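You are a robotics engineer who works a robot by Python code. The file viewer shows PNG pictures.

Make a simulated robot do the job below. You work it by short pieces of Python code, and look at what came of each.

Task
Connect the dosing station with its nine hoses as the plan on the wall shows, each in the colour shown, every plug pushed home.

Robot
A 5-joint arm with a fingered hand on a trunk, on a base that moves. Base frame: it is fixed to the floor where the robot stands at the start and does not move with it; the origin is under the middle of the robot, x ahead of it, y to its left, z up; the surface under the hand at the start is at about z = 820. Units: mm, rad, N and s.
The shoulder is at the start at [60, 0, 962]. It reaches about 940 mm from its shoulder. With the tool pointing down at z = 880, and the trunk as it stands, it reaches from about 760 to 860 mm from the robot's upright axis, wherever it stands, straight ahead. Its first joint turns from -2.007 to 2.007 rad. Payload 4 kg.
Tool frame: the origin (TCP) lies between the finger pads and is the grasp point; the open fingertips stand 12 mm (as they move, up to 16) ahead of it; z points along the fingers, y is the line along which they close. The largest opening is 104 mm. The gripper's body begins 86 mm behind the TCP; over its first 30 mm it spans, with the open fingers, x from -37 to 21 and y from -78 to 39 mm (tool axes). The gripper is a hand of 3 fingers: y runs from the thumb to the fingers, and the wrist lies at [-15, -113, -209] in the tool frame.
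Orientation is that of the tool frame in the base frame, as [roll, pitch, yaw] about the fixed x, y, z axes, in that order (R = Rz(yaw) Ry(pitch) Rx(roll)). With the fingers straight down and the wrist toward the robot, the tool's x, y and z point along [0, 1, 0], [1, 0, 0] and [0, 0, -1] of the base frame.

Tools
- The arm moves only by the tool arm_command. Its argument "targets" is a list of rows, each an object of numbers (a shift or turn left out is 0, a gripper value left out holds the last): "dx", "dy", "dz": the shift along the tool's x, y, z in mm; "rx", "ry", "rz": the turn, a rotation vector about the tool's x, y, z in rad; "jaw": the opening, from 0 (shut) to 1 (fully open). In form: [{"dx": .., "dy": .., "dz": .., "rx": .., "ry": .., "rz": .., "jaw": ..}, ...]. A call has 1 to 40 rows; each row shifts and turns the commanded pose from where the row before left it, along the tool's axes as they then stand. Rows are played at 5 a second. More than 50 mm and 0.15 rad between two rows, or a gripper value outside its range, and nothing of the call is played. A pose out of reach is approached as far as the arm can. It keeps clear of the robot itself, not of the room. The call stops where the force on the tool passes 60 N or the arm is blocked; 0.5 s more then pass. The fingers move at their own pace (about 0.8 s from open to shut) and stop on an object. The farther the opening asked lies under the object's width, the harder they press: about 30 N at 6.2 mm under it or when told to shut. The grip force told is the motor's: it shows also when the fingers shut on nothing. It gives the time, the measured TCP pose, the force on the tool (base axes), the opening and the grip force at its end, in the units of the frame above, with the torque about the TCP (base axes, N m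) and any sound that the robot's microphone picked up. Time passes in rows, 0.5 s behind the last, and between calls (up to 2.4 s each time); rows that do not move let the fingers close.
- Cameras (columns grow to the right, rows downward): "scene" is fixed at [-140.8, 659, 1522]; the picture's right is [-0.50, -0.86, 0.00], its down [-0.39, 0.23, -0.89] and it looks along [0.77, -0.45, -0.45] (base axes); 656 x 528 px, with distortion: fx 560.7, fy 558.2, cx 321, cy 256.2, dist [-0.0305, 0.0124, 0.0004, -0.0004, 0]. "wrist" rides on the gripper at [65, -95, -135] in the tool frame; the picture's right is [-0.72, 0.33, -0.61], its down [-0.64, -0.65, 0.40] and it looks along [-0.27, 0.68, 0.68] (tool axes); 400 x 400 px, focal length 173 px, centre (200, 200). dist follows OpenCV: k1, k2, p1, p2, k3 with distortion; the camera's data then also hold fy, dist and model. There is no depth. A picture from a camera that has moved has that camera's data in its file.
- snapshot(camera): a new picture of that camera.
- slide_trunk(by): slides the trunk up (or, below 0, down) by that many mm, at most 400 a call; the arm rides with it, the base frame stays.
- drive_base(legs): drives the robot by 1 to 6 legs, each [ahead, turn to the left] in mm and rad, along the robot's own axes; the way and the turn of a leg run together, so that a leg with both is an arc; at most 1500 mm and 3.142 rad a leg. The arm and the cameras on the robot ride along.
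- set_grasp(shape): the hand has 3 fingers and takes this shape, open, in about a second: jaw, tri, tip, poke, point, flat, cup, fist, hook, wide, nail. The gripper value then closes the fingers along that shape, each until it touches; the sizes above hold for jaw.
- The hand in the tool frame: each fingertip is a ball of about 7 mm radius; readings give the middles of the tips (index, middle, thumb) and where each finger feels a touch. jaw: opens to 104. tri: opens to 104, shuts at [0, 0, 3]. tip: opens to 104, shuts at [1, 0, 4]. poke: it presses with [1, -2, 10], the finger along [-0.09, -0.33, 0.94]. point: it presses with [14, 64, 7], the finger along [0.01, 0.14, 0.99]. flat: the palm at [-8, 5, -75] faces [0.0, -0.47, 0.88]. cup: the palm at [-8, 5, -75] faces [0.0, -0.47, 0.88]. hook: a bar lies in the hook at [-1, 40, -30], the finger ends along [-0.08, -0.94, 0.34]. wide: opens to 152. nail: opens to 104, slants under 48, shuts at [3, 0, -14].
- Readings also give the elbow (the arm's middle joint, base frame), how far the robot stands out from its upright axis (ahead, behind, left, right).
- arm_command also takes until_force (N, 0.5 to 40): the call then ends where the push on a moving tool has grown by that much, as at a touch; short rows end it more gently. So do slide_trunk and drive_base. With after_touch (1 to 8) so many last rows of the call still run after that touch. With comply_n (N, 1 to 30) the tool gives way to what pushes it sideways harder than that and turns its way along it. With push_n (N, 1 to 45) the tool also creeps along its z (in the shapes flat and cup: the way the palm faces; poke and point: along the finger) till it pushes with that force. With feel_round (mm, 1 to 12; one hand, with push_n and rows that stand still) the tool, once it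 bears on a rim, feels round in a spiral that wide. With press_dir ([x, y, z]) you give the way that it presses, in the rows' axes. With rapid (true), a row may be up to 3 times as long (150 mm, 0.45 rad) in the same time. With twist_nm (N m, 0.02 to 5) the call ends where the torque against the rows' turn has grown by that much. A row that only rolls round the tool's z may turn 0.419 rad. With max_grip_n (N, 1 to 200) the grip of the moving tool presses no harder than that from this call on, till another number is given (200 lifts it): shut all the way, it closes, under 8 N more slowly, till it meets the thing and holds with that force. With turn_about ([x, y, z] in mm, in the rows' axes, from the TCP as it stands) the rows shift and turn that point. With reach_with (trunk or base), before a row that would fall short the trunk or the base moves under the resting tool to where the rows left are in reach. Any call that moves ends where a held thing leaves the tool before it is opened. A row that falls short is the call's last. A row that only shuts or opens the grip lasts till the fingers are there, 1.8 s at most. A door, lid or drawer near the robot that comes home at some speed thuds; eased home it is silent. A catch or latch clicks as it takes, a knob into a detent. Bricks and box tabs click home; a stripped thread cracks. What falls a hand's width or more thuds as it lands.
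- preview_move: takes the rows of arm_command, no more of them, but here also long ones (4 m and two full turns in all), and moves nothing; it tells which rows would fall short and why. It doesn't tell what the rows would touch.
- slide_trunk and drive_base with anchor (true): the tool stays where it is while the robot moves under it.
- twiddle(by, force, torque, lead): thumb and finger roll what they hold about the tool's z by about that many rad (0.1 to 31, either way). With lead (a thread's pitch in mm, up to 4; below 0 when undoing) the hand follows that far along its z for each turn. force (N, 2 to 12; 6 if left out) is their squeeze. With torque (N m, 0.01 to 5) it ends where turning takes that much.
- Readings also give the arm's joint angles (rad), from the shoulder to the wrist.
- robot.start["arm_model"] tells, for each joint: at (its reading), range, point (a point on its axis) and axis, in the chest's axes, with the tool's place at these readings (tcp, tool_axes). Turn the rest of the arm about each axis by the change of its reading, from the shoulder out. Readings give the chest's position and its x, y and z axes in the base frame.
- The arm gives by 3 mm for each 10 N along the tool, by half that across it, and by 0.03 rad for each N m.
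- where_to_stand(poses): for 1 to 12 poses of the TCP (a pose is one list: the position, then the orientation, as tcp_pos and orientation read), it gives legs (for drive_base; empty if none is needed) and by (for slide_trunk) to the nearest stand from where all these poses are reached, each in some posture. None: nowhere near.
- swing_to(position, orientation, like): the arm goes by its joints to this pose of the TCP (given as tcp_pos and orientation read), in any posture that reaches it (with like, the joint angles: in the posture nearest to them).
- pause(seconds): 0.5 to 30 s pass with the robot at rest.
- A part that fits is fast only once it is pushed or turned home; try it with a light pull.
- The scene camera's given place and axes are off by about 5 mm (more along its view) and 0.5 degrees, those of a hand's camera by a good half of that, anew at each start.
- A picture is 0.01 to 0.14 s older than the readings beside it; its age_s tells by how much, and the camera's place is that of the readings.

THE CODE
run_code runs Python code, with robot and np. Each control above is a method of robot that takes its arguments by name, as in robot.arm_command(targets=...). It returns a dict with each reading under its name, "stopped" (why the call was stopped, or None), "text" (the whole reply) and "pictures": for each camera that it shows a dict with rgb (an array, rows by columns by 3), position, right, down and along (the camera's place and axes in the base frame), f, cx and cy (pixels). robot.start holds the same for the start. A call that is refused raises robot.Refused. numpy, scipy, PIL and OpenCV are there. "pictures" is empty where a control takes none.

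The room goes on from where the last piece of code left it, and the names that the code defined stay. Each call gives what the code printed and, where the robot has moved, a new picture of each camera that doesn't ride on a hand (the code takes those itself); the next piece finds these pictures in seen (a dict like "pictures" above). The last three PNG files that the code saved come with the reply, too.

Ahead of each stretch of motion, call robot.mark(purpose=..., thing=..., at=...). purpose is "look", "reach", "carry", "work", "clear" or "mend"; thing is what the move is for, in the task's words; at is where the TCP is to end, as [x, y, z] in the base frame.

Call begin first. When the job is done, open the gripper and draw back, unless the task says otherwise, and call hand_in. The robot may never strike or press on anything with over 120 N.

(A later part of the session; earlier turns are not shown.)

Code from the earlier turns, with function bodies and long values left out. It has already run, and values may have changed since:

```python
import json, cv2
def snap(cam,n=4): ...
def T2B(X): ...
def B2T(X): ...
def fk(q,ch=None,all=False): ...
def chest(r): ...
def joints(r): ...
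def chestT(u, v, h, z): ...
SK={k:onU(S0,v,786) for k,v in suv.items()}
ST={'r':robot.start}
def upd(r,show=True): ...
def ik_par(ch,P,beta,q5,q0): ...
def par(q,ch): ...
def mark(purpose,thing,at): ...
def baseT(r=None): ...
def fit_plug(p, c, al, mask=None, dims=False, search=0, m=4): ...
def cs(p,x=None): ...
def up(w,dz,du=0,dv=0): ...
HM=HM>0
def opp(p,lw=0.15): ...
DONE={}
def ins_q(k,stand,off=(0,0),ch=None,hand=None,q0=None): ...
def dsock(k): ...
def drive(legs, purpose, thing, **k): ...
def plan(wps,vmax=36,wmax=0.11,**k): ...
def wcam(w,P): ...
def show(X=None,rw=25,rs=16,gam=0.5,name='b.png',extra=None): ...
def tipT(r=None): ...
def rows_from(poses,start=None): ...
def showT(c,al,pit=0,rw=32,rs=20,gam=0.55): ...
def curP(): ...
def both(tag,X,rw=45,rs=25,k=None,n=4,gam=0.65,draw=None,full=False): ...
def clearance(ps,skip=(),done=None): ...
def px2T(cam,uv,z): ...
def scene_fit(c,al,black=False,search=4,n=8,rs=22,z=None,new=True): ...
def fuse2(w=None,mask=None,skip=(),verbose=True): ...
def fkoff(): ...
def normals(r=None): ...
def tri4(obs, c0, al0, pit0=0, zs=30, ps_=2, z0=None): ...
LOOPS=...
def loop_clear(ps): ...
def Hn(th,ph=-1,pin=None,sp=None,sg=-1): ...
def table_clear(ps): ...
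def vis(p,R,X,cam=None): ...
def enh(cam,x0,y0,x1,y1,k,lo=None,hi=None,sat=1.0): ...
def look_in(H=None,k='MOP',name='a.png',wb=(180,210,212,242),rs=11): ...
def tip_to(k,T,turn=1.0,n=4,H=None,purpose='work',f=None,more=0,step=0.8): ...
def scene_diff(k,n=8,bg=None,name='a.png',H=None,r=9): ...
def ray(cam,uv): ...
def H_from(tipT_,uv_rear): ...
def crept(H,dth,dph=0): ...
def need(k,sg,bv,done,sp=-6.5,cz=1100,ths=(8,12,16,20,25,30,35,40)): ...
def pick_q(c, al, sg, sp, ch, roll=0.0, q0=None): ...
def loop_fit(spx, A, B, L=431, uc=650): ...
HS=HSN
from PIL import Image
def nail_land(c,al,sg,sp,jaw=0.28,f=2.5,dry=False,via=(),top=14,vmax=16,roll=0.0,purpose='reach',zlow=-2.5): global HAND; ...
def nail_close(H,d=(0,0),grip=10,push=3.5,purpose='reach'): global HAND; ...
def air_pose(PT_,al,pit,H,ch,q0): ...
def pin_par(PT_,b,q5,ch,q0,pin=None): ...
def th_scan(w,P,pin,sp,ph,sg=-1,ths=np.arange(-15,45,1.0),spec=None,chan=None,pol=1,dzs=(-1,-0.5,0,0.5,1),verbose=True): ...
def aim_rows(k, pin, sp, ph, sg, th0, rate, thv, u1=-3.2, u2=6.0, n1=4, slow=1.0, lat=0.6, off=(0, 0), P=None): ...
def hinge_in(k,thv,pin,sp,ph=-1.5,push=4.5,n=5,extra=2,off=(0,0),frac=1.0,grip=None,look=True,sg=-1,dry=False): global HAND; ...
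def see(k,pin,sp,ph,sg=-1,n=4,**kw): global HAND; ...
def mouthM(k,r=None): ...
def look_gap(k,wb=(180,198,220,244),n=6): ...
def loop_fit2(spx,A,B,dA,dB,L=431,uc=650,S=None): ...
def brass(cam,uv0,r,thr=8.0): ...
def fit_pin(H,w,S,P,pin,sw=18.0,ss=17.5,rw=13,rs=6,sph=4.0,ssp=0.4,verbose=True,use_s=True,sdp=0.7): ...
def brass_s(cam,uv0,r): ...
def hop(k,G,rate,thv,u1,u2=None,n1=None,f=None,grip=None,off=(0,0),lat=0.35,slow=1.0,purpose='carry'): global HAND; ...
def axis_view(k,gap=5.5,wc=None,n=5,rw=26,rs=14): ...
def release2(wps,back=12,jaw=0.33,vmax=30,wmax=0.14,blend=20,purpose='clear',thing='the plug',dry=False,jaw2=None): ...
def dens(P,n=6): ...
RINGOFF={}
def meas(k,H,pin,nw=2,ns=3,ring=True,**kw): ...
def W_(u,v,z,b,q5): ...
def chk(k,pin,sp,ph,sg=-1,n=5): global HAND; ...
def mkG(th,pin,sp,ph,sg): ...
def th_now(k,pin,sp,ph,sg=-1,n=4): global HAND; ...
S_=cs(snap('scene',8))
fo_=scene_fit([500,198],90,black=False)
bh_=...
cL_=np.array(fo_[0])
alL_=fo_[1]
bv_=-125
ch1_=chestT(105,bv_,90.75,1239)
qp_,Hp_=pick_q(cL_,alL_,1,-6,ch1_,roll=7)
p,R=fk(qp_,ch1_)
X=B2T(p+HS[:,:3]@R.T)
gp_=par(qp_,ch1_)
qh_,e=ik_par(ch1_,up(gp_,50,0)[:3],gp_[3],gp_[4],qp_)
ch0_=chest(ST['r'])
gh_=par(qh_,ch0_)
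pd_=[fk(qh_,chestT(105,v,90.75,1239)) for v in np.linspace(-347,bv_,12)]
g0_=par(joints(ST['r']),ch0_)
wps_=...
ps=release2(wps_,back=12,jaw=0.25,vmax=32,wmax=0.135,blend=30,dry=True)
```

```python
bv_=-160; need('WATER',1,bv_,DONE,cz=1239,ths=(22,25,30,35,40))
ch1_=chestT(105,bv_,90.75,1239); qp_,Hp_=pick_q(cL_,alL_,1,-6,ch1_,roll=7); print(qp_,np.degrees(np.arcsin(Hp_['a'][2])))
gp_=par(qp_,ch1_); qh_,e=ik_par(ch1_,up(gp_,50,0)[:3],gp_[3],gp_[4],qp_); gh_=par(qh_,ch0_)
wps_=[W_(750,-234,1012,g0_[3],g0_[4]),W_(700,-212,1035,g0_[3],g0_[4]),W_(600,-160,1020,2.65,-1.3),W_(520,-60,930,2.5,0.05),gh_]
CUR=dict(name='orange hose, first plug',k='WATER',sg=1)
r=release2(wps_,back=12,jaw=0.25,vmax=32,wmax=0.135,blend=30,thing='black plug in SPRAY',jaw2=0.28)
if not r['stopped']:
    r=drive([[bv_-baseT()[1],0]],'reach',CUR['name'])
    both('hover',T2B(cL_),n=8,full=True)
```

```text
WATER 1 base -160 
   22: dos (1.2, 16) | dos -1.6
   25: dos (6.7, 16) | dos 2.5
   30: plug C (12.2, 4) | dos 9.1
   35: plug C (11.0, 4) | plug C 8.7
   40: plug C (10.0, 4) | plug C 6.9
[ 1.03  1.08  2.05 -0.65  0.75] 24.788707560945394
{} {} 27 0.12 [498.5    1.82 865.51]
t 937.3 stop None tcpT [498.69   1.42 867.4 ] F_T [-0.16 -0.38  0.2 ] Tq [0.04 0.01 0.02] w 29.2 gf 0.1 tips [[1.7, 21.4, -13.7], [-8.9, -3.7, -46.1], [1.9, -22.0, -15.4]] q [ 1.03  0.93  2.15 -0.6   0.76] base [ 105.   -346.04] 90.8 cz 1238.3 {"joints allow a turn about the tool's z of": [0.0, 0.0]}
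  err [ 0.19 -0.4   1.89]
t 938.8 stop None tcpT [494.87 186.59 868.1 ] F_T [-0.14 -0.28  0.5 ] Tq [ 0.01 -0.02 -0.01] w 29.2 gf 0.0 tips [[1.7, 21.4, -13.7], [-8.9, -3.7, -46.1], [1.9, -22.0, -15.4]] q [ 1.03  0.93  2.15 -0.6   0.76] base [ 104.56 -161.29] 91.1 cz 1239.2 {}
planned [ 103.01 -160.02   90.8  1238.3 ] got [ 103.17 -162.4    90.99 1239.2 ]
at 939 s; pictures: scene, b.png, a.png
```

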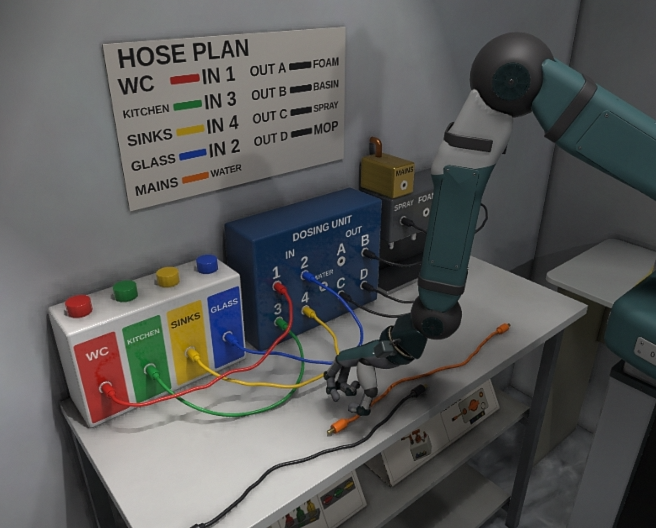

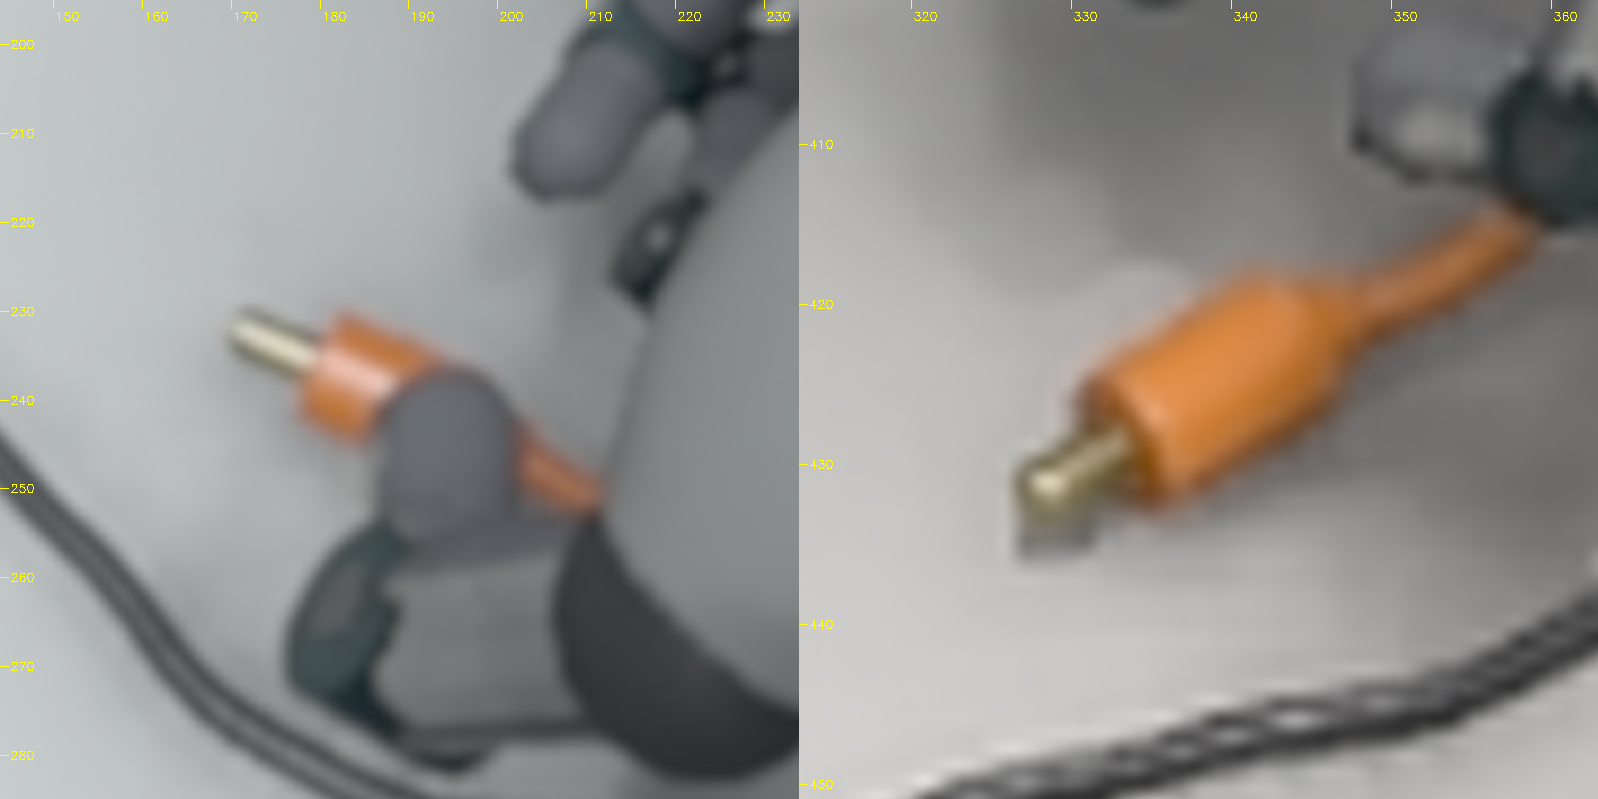

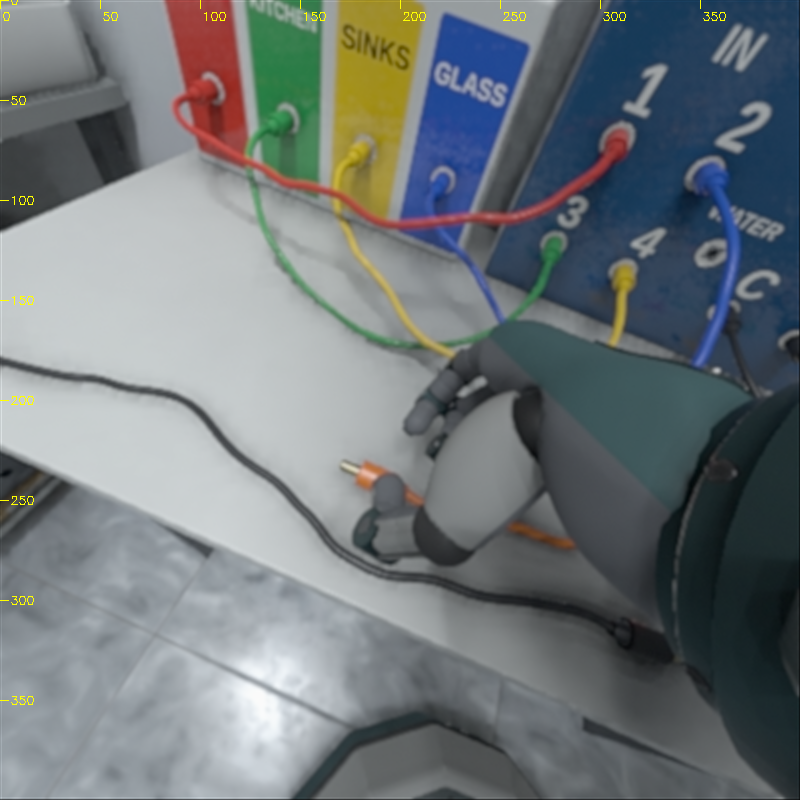

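```python
P_=fuse2(mask=HM); Wc_=wcam(ST['W'],curP()); Sc_=cs(ST['S'])
fs_=fit_plug(opp(Sc_),cL_,alL_,search=3); print(fs_[0],fs_[1],fs_[3])
c_,al_,pit_=tri4([(Wc_,[(23,(169.8,231.9),0.4),(11,(179.6,235.8),0.4),(None,(202,245.6),0.5)]),(Sc_,[(0,fs_[2],0.3),(20.5,(328.7,431.2),0.4)])],cL_,alL_,zs=1.5,ps_=0.03)
showT(c_,al_,pit_,rw=24,rs=14)
```

```text
fuse ['WATER', 'GLASS', 'KITCHEN', '3', 'SINKS', '4', '1', 'WC', '2', 'C'] shift [-0.5  -0.36 -0.24] res/sg [ 0.8 -0.8  0.1  0.3 -0.3  0.2  0.6  0.4  0.1 -0.8 -0.2  0.7  0.2  0.2 -0.6  0.2 -0.5  1.  -0.6  0.1] vs reading [ 0.25 -0.07 -0.81] [('GLASS', [0.5, 0.6], 9.1), ('KITCHEN', [-0.2, 0.6], 9.6), ('3', [1.0, 0.6], 4.3), ('SINKS', [0.2, -0.1], 11.4), ('4', [0.8, 1.1], 10.3), ('1', [0.7, 0.4], 13.4), ('WC', [-0.6, 0.7], 10.8), ('2', [0.7, 0.9], 11.9), ('C', [0.5, 0.8], 20.0)]
[501.07 189.69 828.4 ] 89.57108056985905 6.758005136334429
plug [499.54 190.77 829.87] [90.5  0.5] +- [0.4 0.3 0.7] [1.2 1.6] [ 1.2 -0.2 -1.1 -0.4 -0.4  0.4  0.5  0.4  0.6  1.   0.3]
at 939 s; pictures: b.png
```

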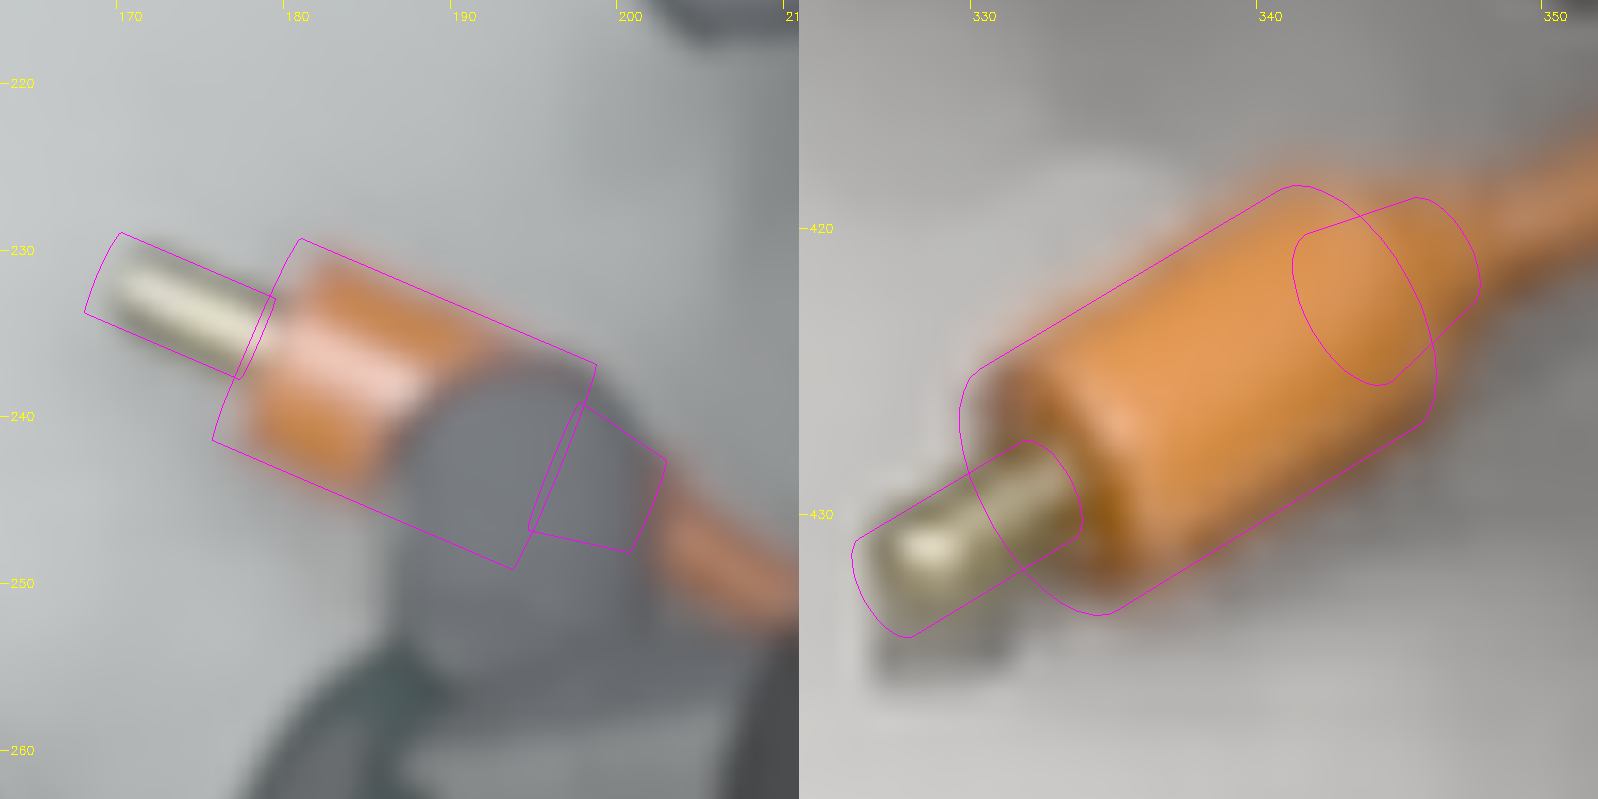

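```python
c_=np.array([500.3,190.3,828.4]); al_=90.0
H_=nail_land(c_,al_,1,-6.3,jaw=0.24,roll=7)
showT(c_,al_,0,rw=36,rs=26)
```

```text
[ 1.03  1.08  2.03 -0.62  0.72] 11 theta 23.4 {} {} every row is in reach
t 942.0 stop stopped in row 9: the force on the tool changed by as much as was asked; the commanded pose now lies on the row's line, as far along as the tool got tcpT [501.92 188.33 816.8 ] F_T [ 0.08 -0.11  0.3 ] Tq [-0.07 -0.02 -0.01] w 25.3 gf 0.1 tips [[2.6, 20.5, -14.0], [-8.9, -3.7, -46.1], [1.5, -21.5, -14.8]] q [ 1.03  1.07  2.04 -0.61  0.72] base [ 104.52 -161.49] 91.1 cz 1238.1 {'touch': [[-3.5, 23.0, -7.9], None, None], "joints allow a turn about the tool's z of": [0.0, 0.0], 'stopped in row 9': "the force on the tool changed by as much as was asked; the commanded pose now lies on the row's line, as far along as the tool got"}
fuse ['GLASS', 'KITCHEN', '3', 'SINKS', '4', '1'] shift [-0.31 -0.54  0.16] res/sg [ 0.3 -0.3 -0.4  0.2  0.4  0.6  0.1 -0.7 -0.5  0.5  0.4  0.1] vs reading [-0.42 -1.13 -0.52] [('GLASS', [0.9, -0.4], 17.7), ('KITCHEN', [0.4, -0.3], 11.8), ('3', [1.3, 0.2], 6.7), ('SINKS', [0.7, -0.7], 15.1), ('4', [0.9, 0.4], 12.1), ('1', [1.2, -0.2], 15.8)]
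plug in tool [ 7.56 -2.67 -9.68] want [  8.38  -1.6  -11.9 ] tips T [[523.52 183.95 827.57]
 [502.43 160.71 855.21]
 [481.86 182.76 832.95]]
at 942 s; pictures: scene, b.png
```

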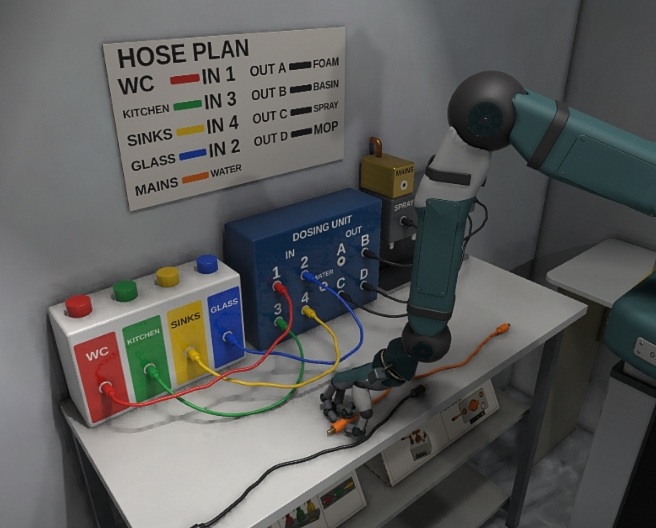

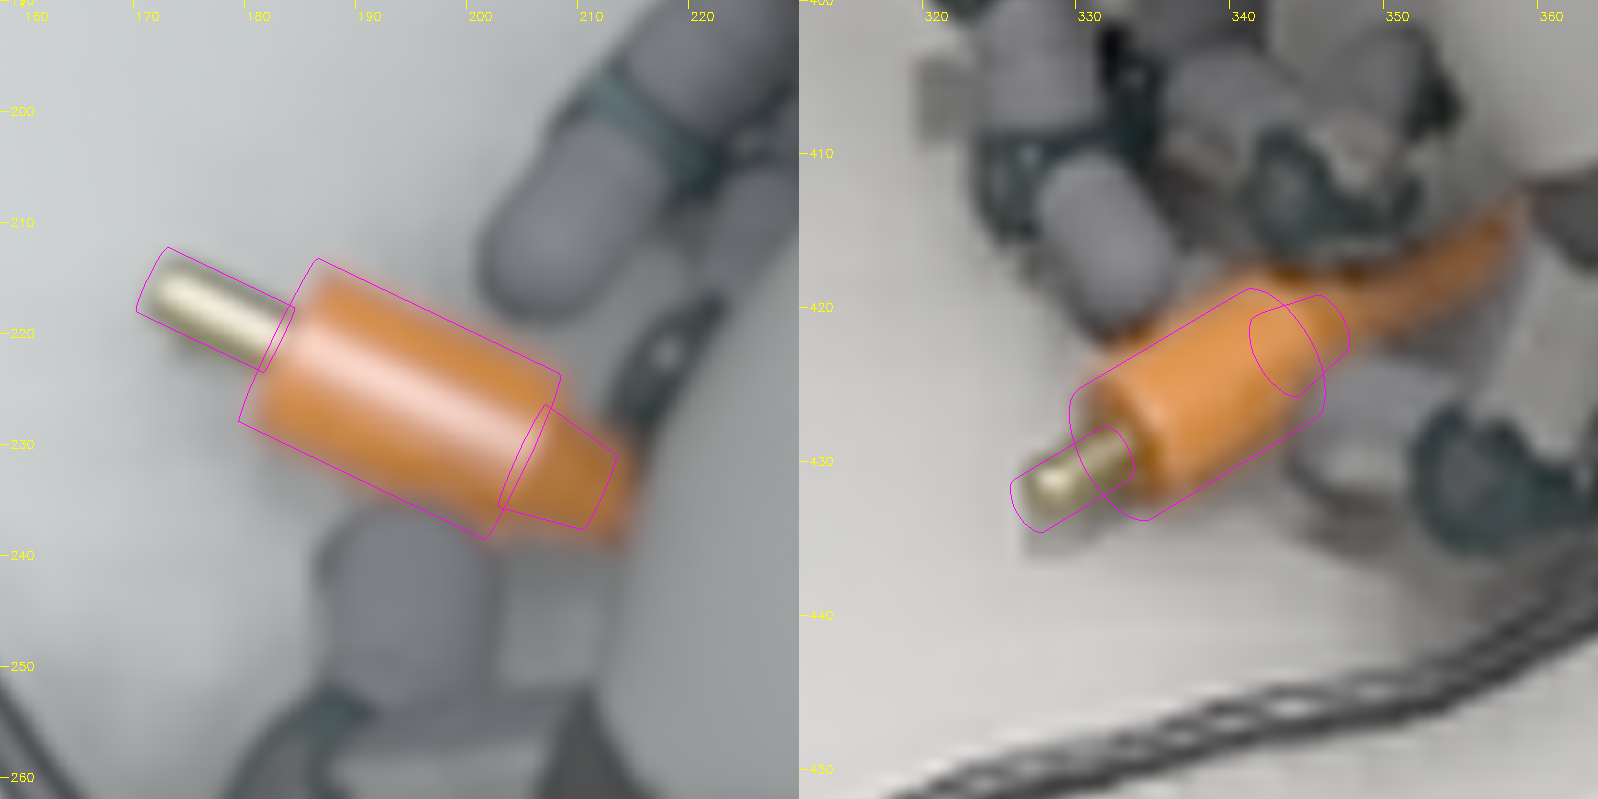

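```python
r=nail_close(H_,d=(-1.3,-0.7),grip=10)
```

```text
t 944.5 stop None tcpT [500.57 188.74 815.6 ] F_T [ 1.   -0.76  3.1 ] Tq [-0.02 -0.08 -0.01] w 11.8 gf 9.9 tips [[2.9, 12.0, -14.0], [-8.9, -1.8, -57.2], [3.3, -14.5, -16.4]] q [ 1.03  1.08  2.04 -0.62  0.72] base [ 104.52 -161.49] 91.1 cz 1238.1 {'mean force': [0.19, -0.67, 3.64], 'touch': [[2.2, 8.9, -12.5], None, [2.6, -9.1, -14.5]], "joints allow a turn about the tool's z of": [0.0, 0.0]}
normals [[-0.7, -3.1, 1.5], None, [-0.7, 5.4, 1.9]]
fuse ['GLASS', 'KITCHEN', '3', 'SINKS', '4', '1'] shift [-0.26 -0.62  0.22] res/sg [ 0.2 -0.1 -0.5  0.3  0.2  0.2  0.2 -0.3 -0.3  0.2  0.6 -0. ] vs reading [-0.63 -1.08 -0.65] [('GLASS', [0.9, -0.4], 18.8), ('KITCHEN', [0.4, -0.1], 11.9), ('3', [1.1, -0.1], 6.5), ('SINKS', [0.8, -0.5], 13.6), ('4', [0.9, -0.0], 12.3), ('1', [1.1, -0.4], 15.6)]
at 945 s; pictures: scene, b.png
```

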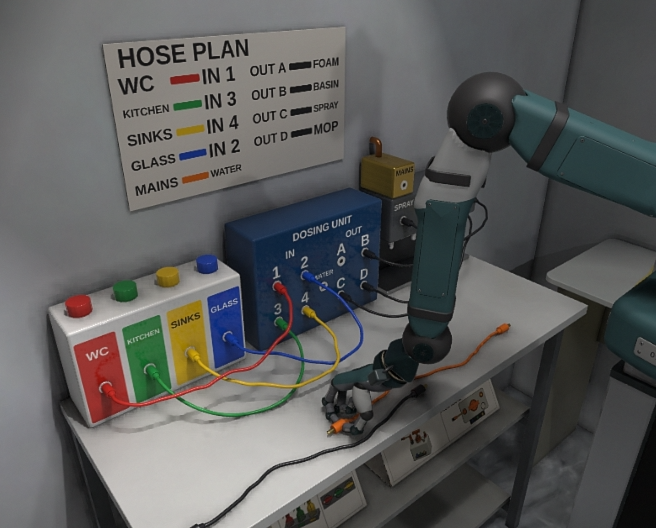

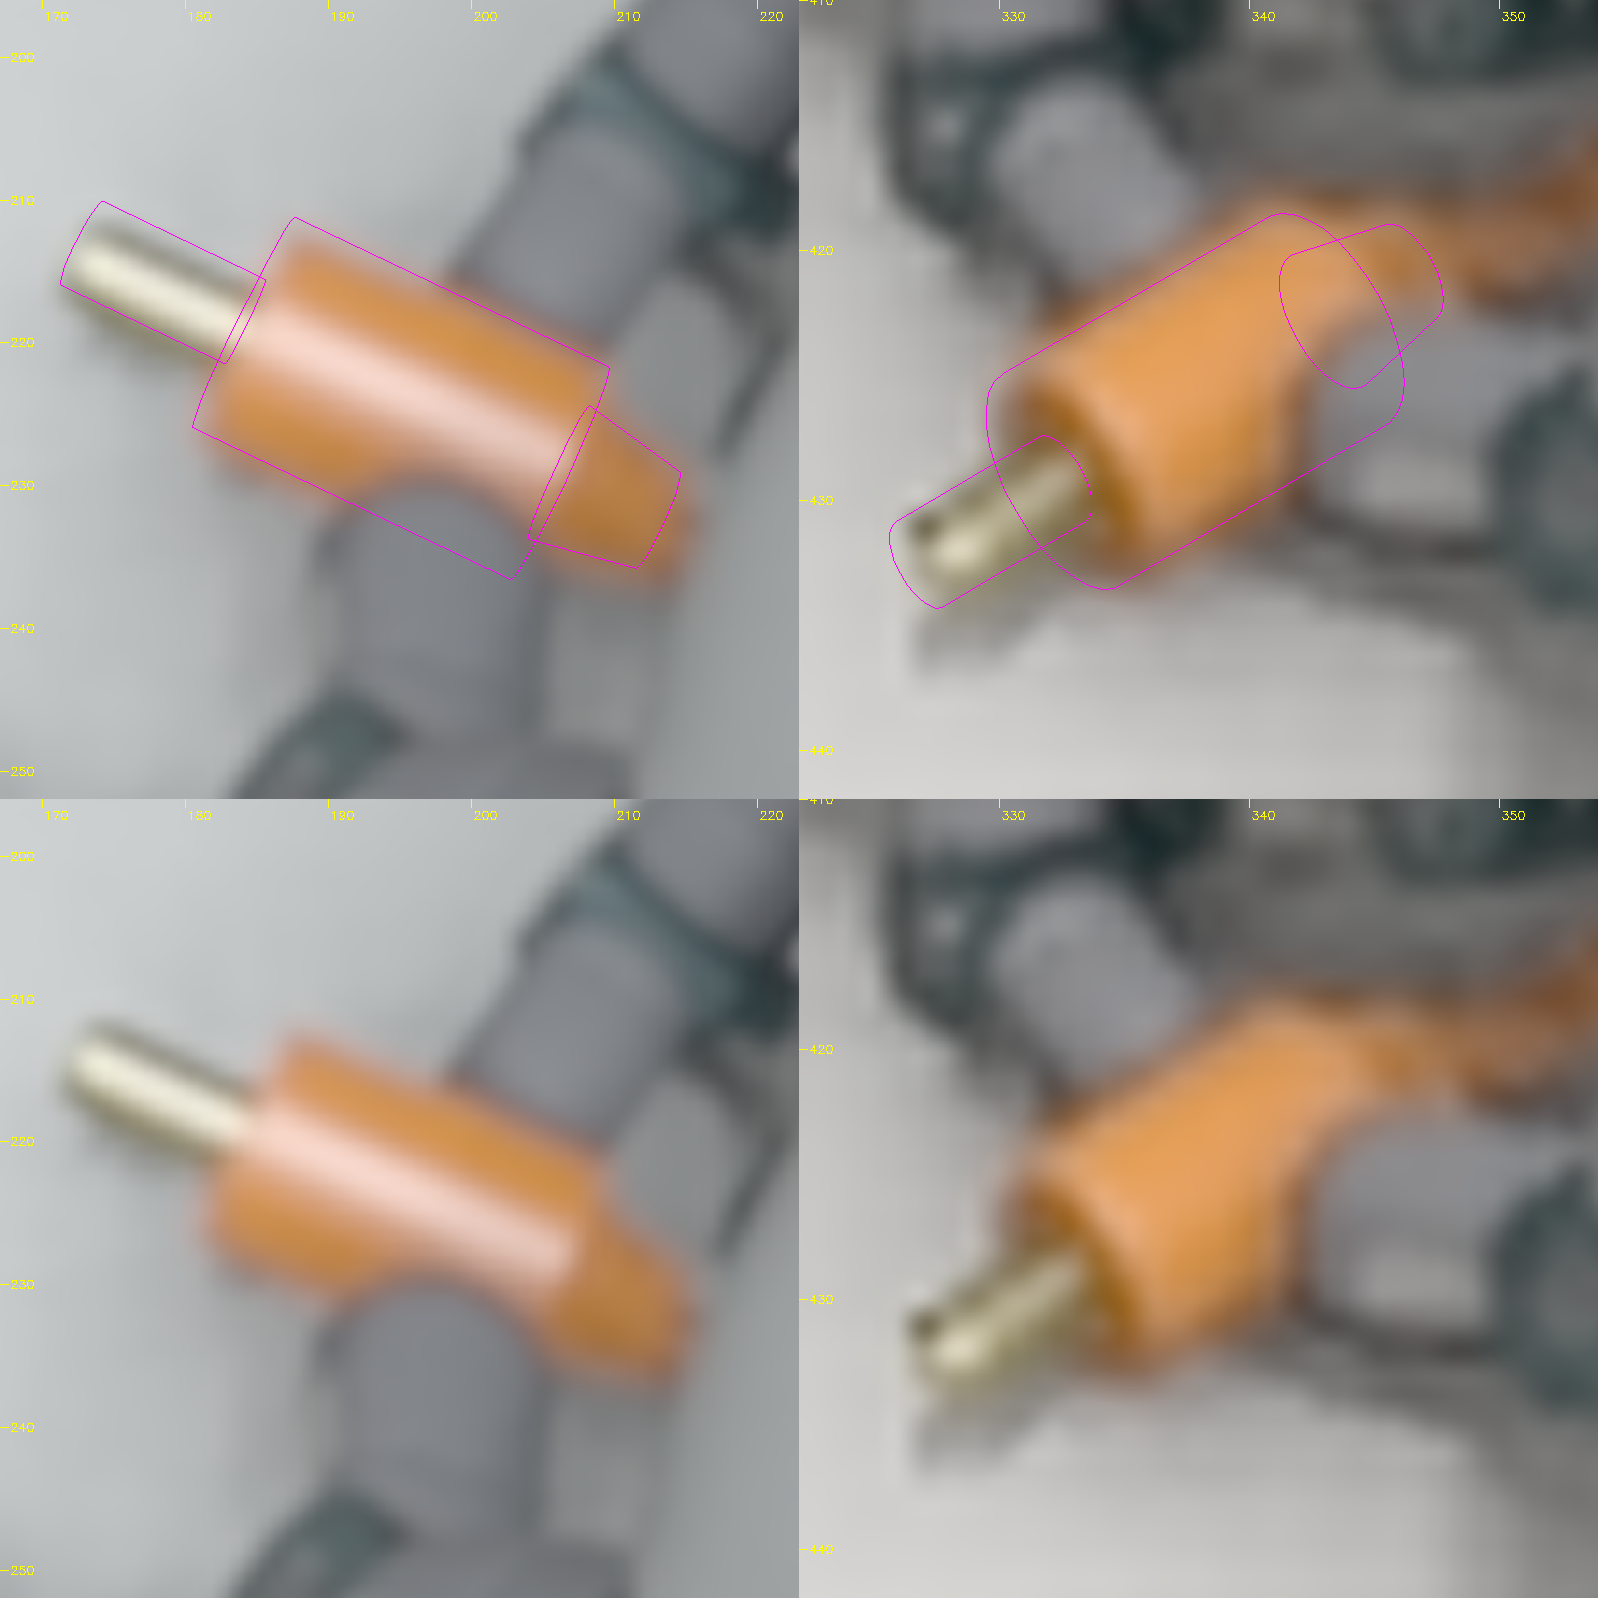

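```python
print({k:LOOPS[k][::max(1,len(LOOPS[k])//12)].round(0).astype(int).tolist() for k in ('blue','yellow')})
ch_=chest(ST['r']); q0_=joints(ST['r']); g0_=par(q0_,ch_); o_=fkoff()
PINc_=np.array([2.5,-1.0,-13.9]); Hv_=Hn(27,ph=0,pin=PINc_,sp=-6.3,sg=1)
qe_=ins_q('WATER',16,off=-o_[1:],ch=ch_,hand=Hv_); ge_=par(qe_,ch_); print(qe_,B2T(ge_[:3]),ge_[3:],B2T(g0_[:3]),g0_[3:])
def report(ps,H,keys):
    for (p,R) in ps:
        pc=B2T(p+R@H['c']); a=B2T(R@H['a']); L=pc+np.arange(-18,24,4)[:,None]*a
        print(pc.round(0),np.degrees([np.arctan2(a[1],a[0]),np.arcsin(a[2])]).round(0),'plug-loops',[int(np.linalg.norm(LOOPS[k][:,None]-L[None],axis=2).min()) for k in keys],loop_clear([(p,R)]))
wps_=[up(g0_,22,0),W_(520,130,880,2.55,1.05),W_(560,30,915,2.7,1.6),W_(640,-2,916,ge_[3],ge_[4]),ge_]
qs,ps=plan(wps_,vmax=30,wmax=0.125,blend=40,ease=2.5)
print(len(ps),clearance(ps),loop_clear(ps),table_clear(ps)); report(ps,Hv_,('blue','yellow','C-SPRAY'))
```

```text
{'blue': [[740, 52, 966], [711, 51, 964], [687, 48, 958], [654, 41, 947], [635, 39, 933], [617, 39, 919], [605, 43, 904], [604, 55, 892], [606, 70, 880], [623, 99, 869], [636, 119, 863], [652, 142, 859], [670, 176, 874]], 'yellow': [[740, 52, 880], [716, 53, 875], [698, 53, 872], [670, 61, 867], [649, 67, 864], [628, 81, 863], [613, 92, 862], [604, 112, 860], [597, 127, 858], [604, 169, 857], [609, 201, 856], [627, 227, 859], [640, 247, 862], [660, 277, 873]]}
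[1.45 0.97 1.62 0.18 2.02] [723.47  11.51 908.96] [2.77 2.02] [499.63 187.95 813.87] [2.5  0.72]
21 {'plug 2': (18.2, 9), 'plug C': (16.4, 4)} {'blue': (12.5, 9, 16), 'C-SPRAY': (21.0, 4, 20)} (5.5, 0, 0)
[500. 191. 833.] [90. -3.] plug-loops [147, 105, 297] {}
[501. 188. 846.] [89. -3.] plug-loops [142, 102, 293] {}
[507. 173. 862.] [83. -1.] plug-loops [130, 95, 278] {}
[514. 156. 875.] [77.  1.] plug-loops [117, 87, 262] {}
[520. 139. 885.] [71.  2.] plug-loops [105, 79, 247] {}
[527. 122. 894.] [64.  3.] plug-loops [95, 72, 232] {}
[533. 105. 901.] [58.  4.] plug-loops [83, 68, 217] {'blue': (29.0, 4, 0)}
[540.  88. 907.] [51.  4.] plug-loops [69, 69, 203] {'blue': (21.9, 4, 0)}
[547.  71. 912.] [44.  5.] plug-loops [56, 71, 190] {'blue': (26.4, 4, 0)}
[554.  55. 917.] [38.  4.] plug-loops [43, 74, 176] {}
[562.  40. 922.] [31.  4.] plug-loops [31, 80, 159] {}
[573.  27. 925.] [25.  3.] plug-loops [23, 85, 143] {}
[586.  16. 926.] [19.  3.] plug-loops [20, 87, 127] {}
[602.   7. 927.] [13.  2.] plug-loops [26, 87, 111] {'blue': (26.8, 8, 0)}
[620.   0. 927.] [7. 1.] plug-loops [37, 87, 96] {'blue': (22.8, 8, 0)}
[641.  -5. 926.] [3. 1.] plug-loops [43, 85, 82] {'blue': (17.0, 9, 0)}
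[663.  -6. 925.] [0. 0.] plug-loops [47, 80, 71] {'blue': (12.5, 9, 0)}
[684.  -4. 923.] [-0. -0.] plug-loops [51, 74, 65] {'blue': (13.7, 9, 0)}
[706.  -0. 921.] [-0. -0.] plug-loops [57, 67, 63] {'blue': (16.2, 9, 0), 'C-SPRAY': (27.3, 4, 0)}
[720.   2. 920.] [-0. -0.] plug-loops [61, 64, 63] {'blue': (17.4, 9, 0), 'C-SPRAY': (23.1, 4, 0)}
[726.   3. 919.] [-0.  0.] plug-loops [63, 63, 63] {'blue': (17.2, 9, 0), 'C-SPRAY': (21.0, 4, 0)}
at 945 s; pictures: none, as the robot has not moved
```

```python
wps_=[up(g0_,22,0),W_(518,125,880,2.55,1.05),W_(555,20,912,2.7,1.62),W_(640,-5,914,ge_[3],ge_[4]),ge_]
qs,ps=plan(wps_,vmax=30,wmax=0.125,blend=40,ease=2.5); print(len(ps),clearance(ps),loop_clear(ps))
mark('carry',CUR['name']+' to WATER',ge_[:3])
rows_=rows_from(ps); rows_[0]['jaw']=0.0
r=upd(robot.arm_command(targets=rows_,max_grip_n=17)); normals()
RINGOFF.clear()
G_=meas('WATER',mkG(24,PINc_,-6.3,-1,1),PINc_,nw=4,ns=4,ring=False,use_s=False,sw=17.7); HAND=G_
p,R=curP(); show(p+R@(HAND['c']+10*HAND['a']),rw=34,rs=20,gam=0.5,extra=dsock('WATER'))
```

```text
21 {'plug 2': (18.2, 9), 'plug C': (16.4, 4)} {'blue': (14.4, 9, 16), 'C-SPRAY': (21.0, 4, 20)}
t 949.1 stop None tcpT [722.57  13.52 906.6 ] F_T [-0.36  0.26  0.5 ] Tq [-0.04 -0.    0.02] w 11.7 gf 8.0 tips [[2.9, 12.0, -14.0], [-8.5, -2.0, -59.4], [3.5, -15.6, -15.2]] q [1.45 0.98 1.62 0.17 2.03] base [ 104.52 -161.49] 91.1 cz 1238.1 {'touch': [[1.9, 7.1, -12.8], None, [3.3, -8.2, -14.9]], "joints allow a turn about the tool's z of": [0.0, 0.0]}
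normals [[-1.0, -4.9, 1.2], None, [-0.2, 7.4, 0.3]]
theta 57.3 phi 9.0 sp -6.1 pin [  2.5  -0.8 -14.4] dp [0. 0. 0.] chi 16.4 uw [186.13 222.47] 56 us None 0
   t 949.1 ring None tip [-25.5   8.3 -17.5] dir [ 14.9 -28. ]
at 950 s; pictures: scene, b.png
```

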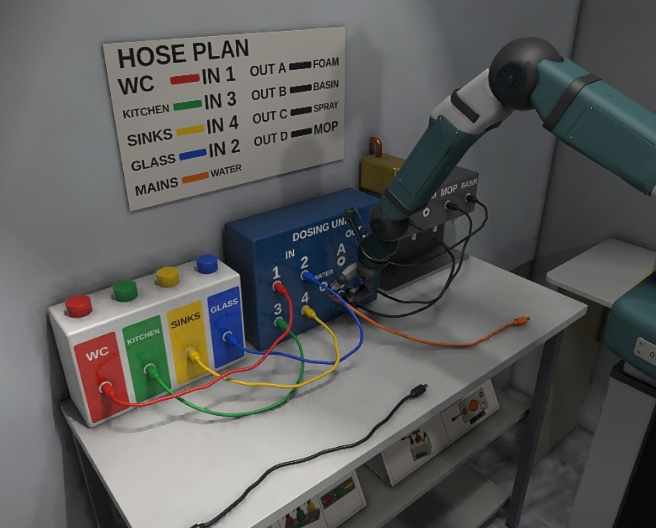

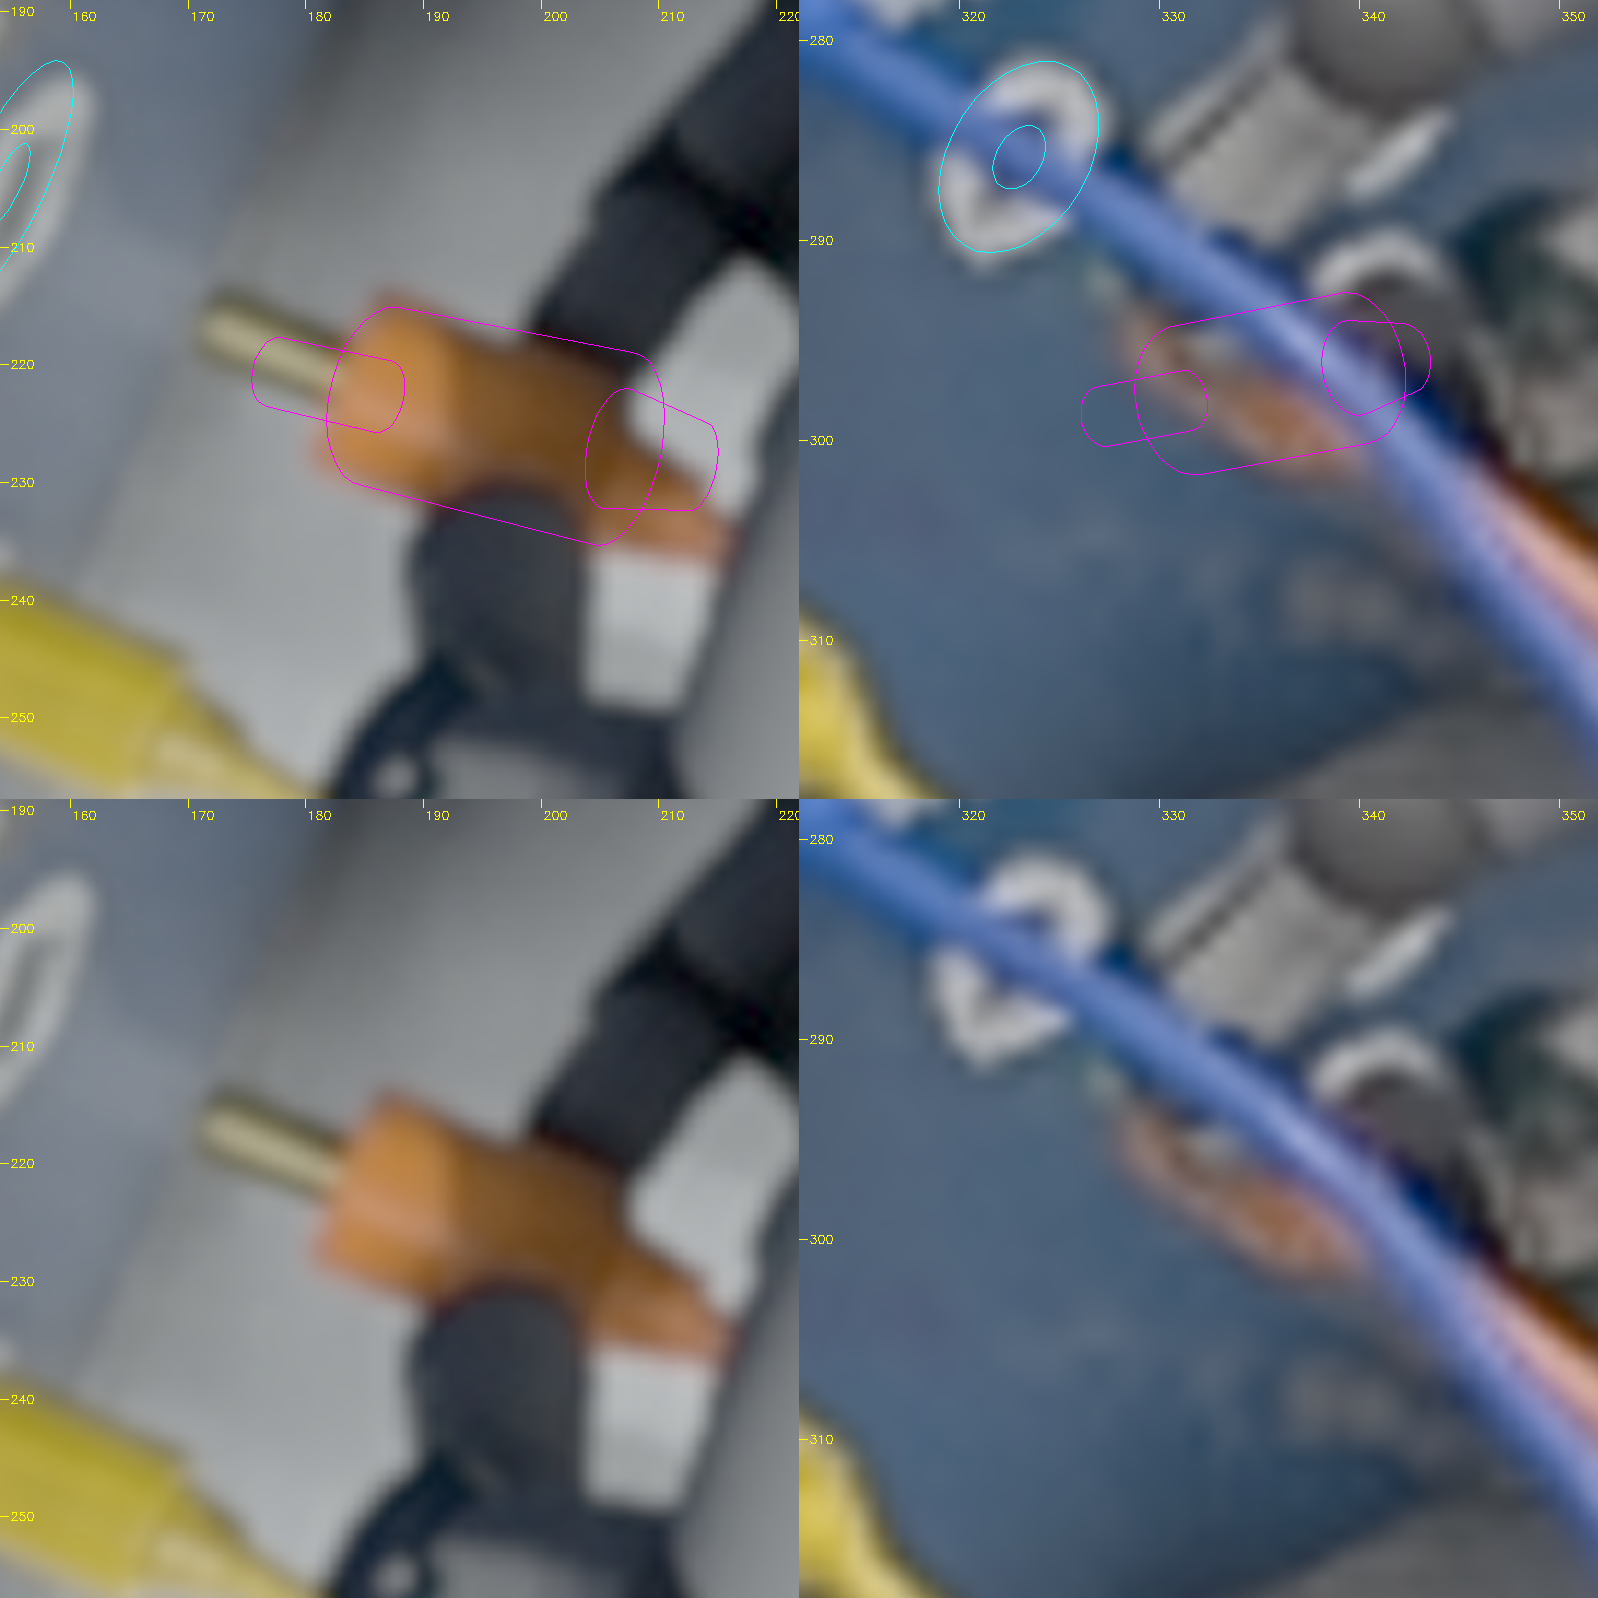

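```python
def brass(cam,uv0,r,thr=8.0):
    im=cam['rgb'].astype(float); m=np.minimum(im[...,0],im[...,1]*1.1)-im[...,2]; bad=(im[...,0]-1.13*im[...,1]-3>0)&(im[...,0]>im[...,2]+12); m[cv2.dilate(bad.astype(np.uint8),np.ones((2,2),np.uint8))>0]=0; uv=np.array(uv0,float)
    for rr in (r,r*0.9):
        x0,y0=(uv-rr).astype(int); x1,y1=(uv+rr+2).astype(int); yy,xx=np.mgrid[y0:y1,x0:x1]; s=m[y0:y1,x0:x1]; t=max(thr,0.35*s.max()); w=np.clip(s-t,0,None)*(np.hypot(xx-uv[0],yy-uv[1])<=rr+0.5)
        if w.sum()<1e-6: return None,0
        uv=np.array([(w*xx).sum(),(w*yy).sum()])/w.sum()
    return uv,s.max()
both('at WATER',T2B(SK['WATER']),n=6,full=True); P_=fuse2(mask=HM); w=ST['W']
G_=fit_pin(mkG(27,PINc_,-6.3,-1,1),w,cs(ST['S']),P_,PINc_,sw=18.5,use_s=False,rw=9); HAND=G_
p,R=curP(); print(B2T(p+R@(G_['c']+23*G_['a']))-SK['WATER'],tipT()[1]); show(p+R@(HAND['c']+14*HAND['a']),rw=36,rs=20,gam=0.5,extra=dsock('WATER'))
```

```text
fuse ['WATER', 'A', '3', '2', 'D', 'B', 'C'] shift [ 1.19 -1.16 -0.15] res/sg [-0.3  0.3 -1.1 -1.   1.8 -0.6  0.5  0.  -0.3  0.1  0.5  0.1  0.2  1. ] vs reading [ 0.31 -1.55 -0.68] [('3', [2.9, -1.4], 17.8), ('4', [4.0, -6.4], 9.0), ('1', [5.5, -3.2], 13.4), ('2', [2.7, -2.4], 10.9), ('D', [-1.7, -5.8], 7.7), ('B', [-1.2, -2.8], 8.4), ('C', [0.2, -3.7], 6.5)]
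theta 36.9 phi -2.6 sp -6.4 pin [  2.5  -1.  -13.8] dp [0. 0. 0.] chi 0.8 uw [176.32 219.53] 41 us None 0
[-19.9    5.42  -6.94] [ 8.54 -5.45]
at 951 s; pictures: a.png, b.png
```

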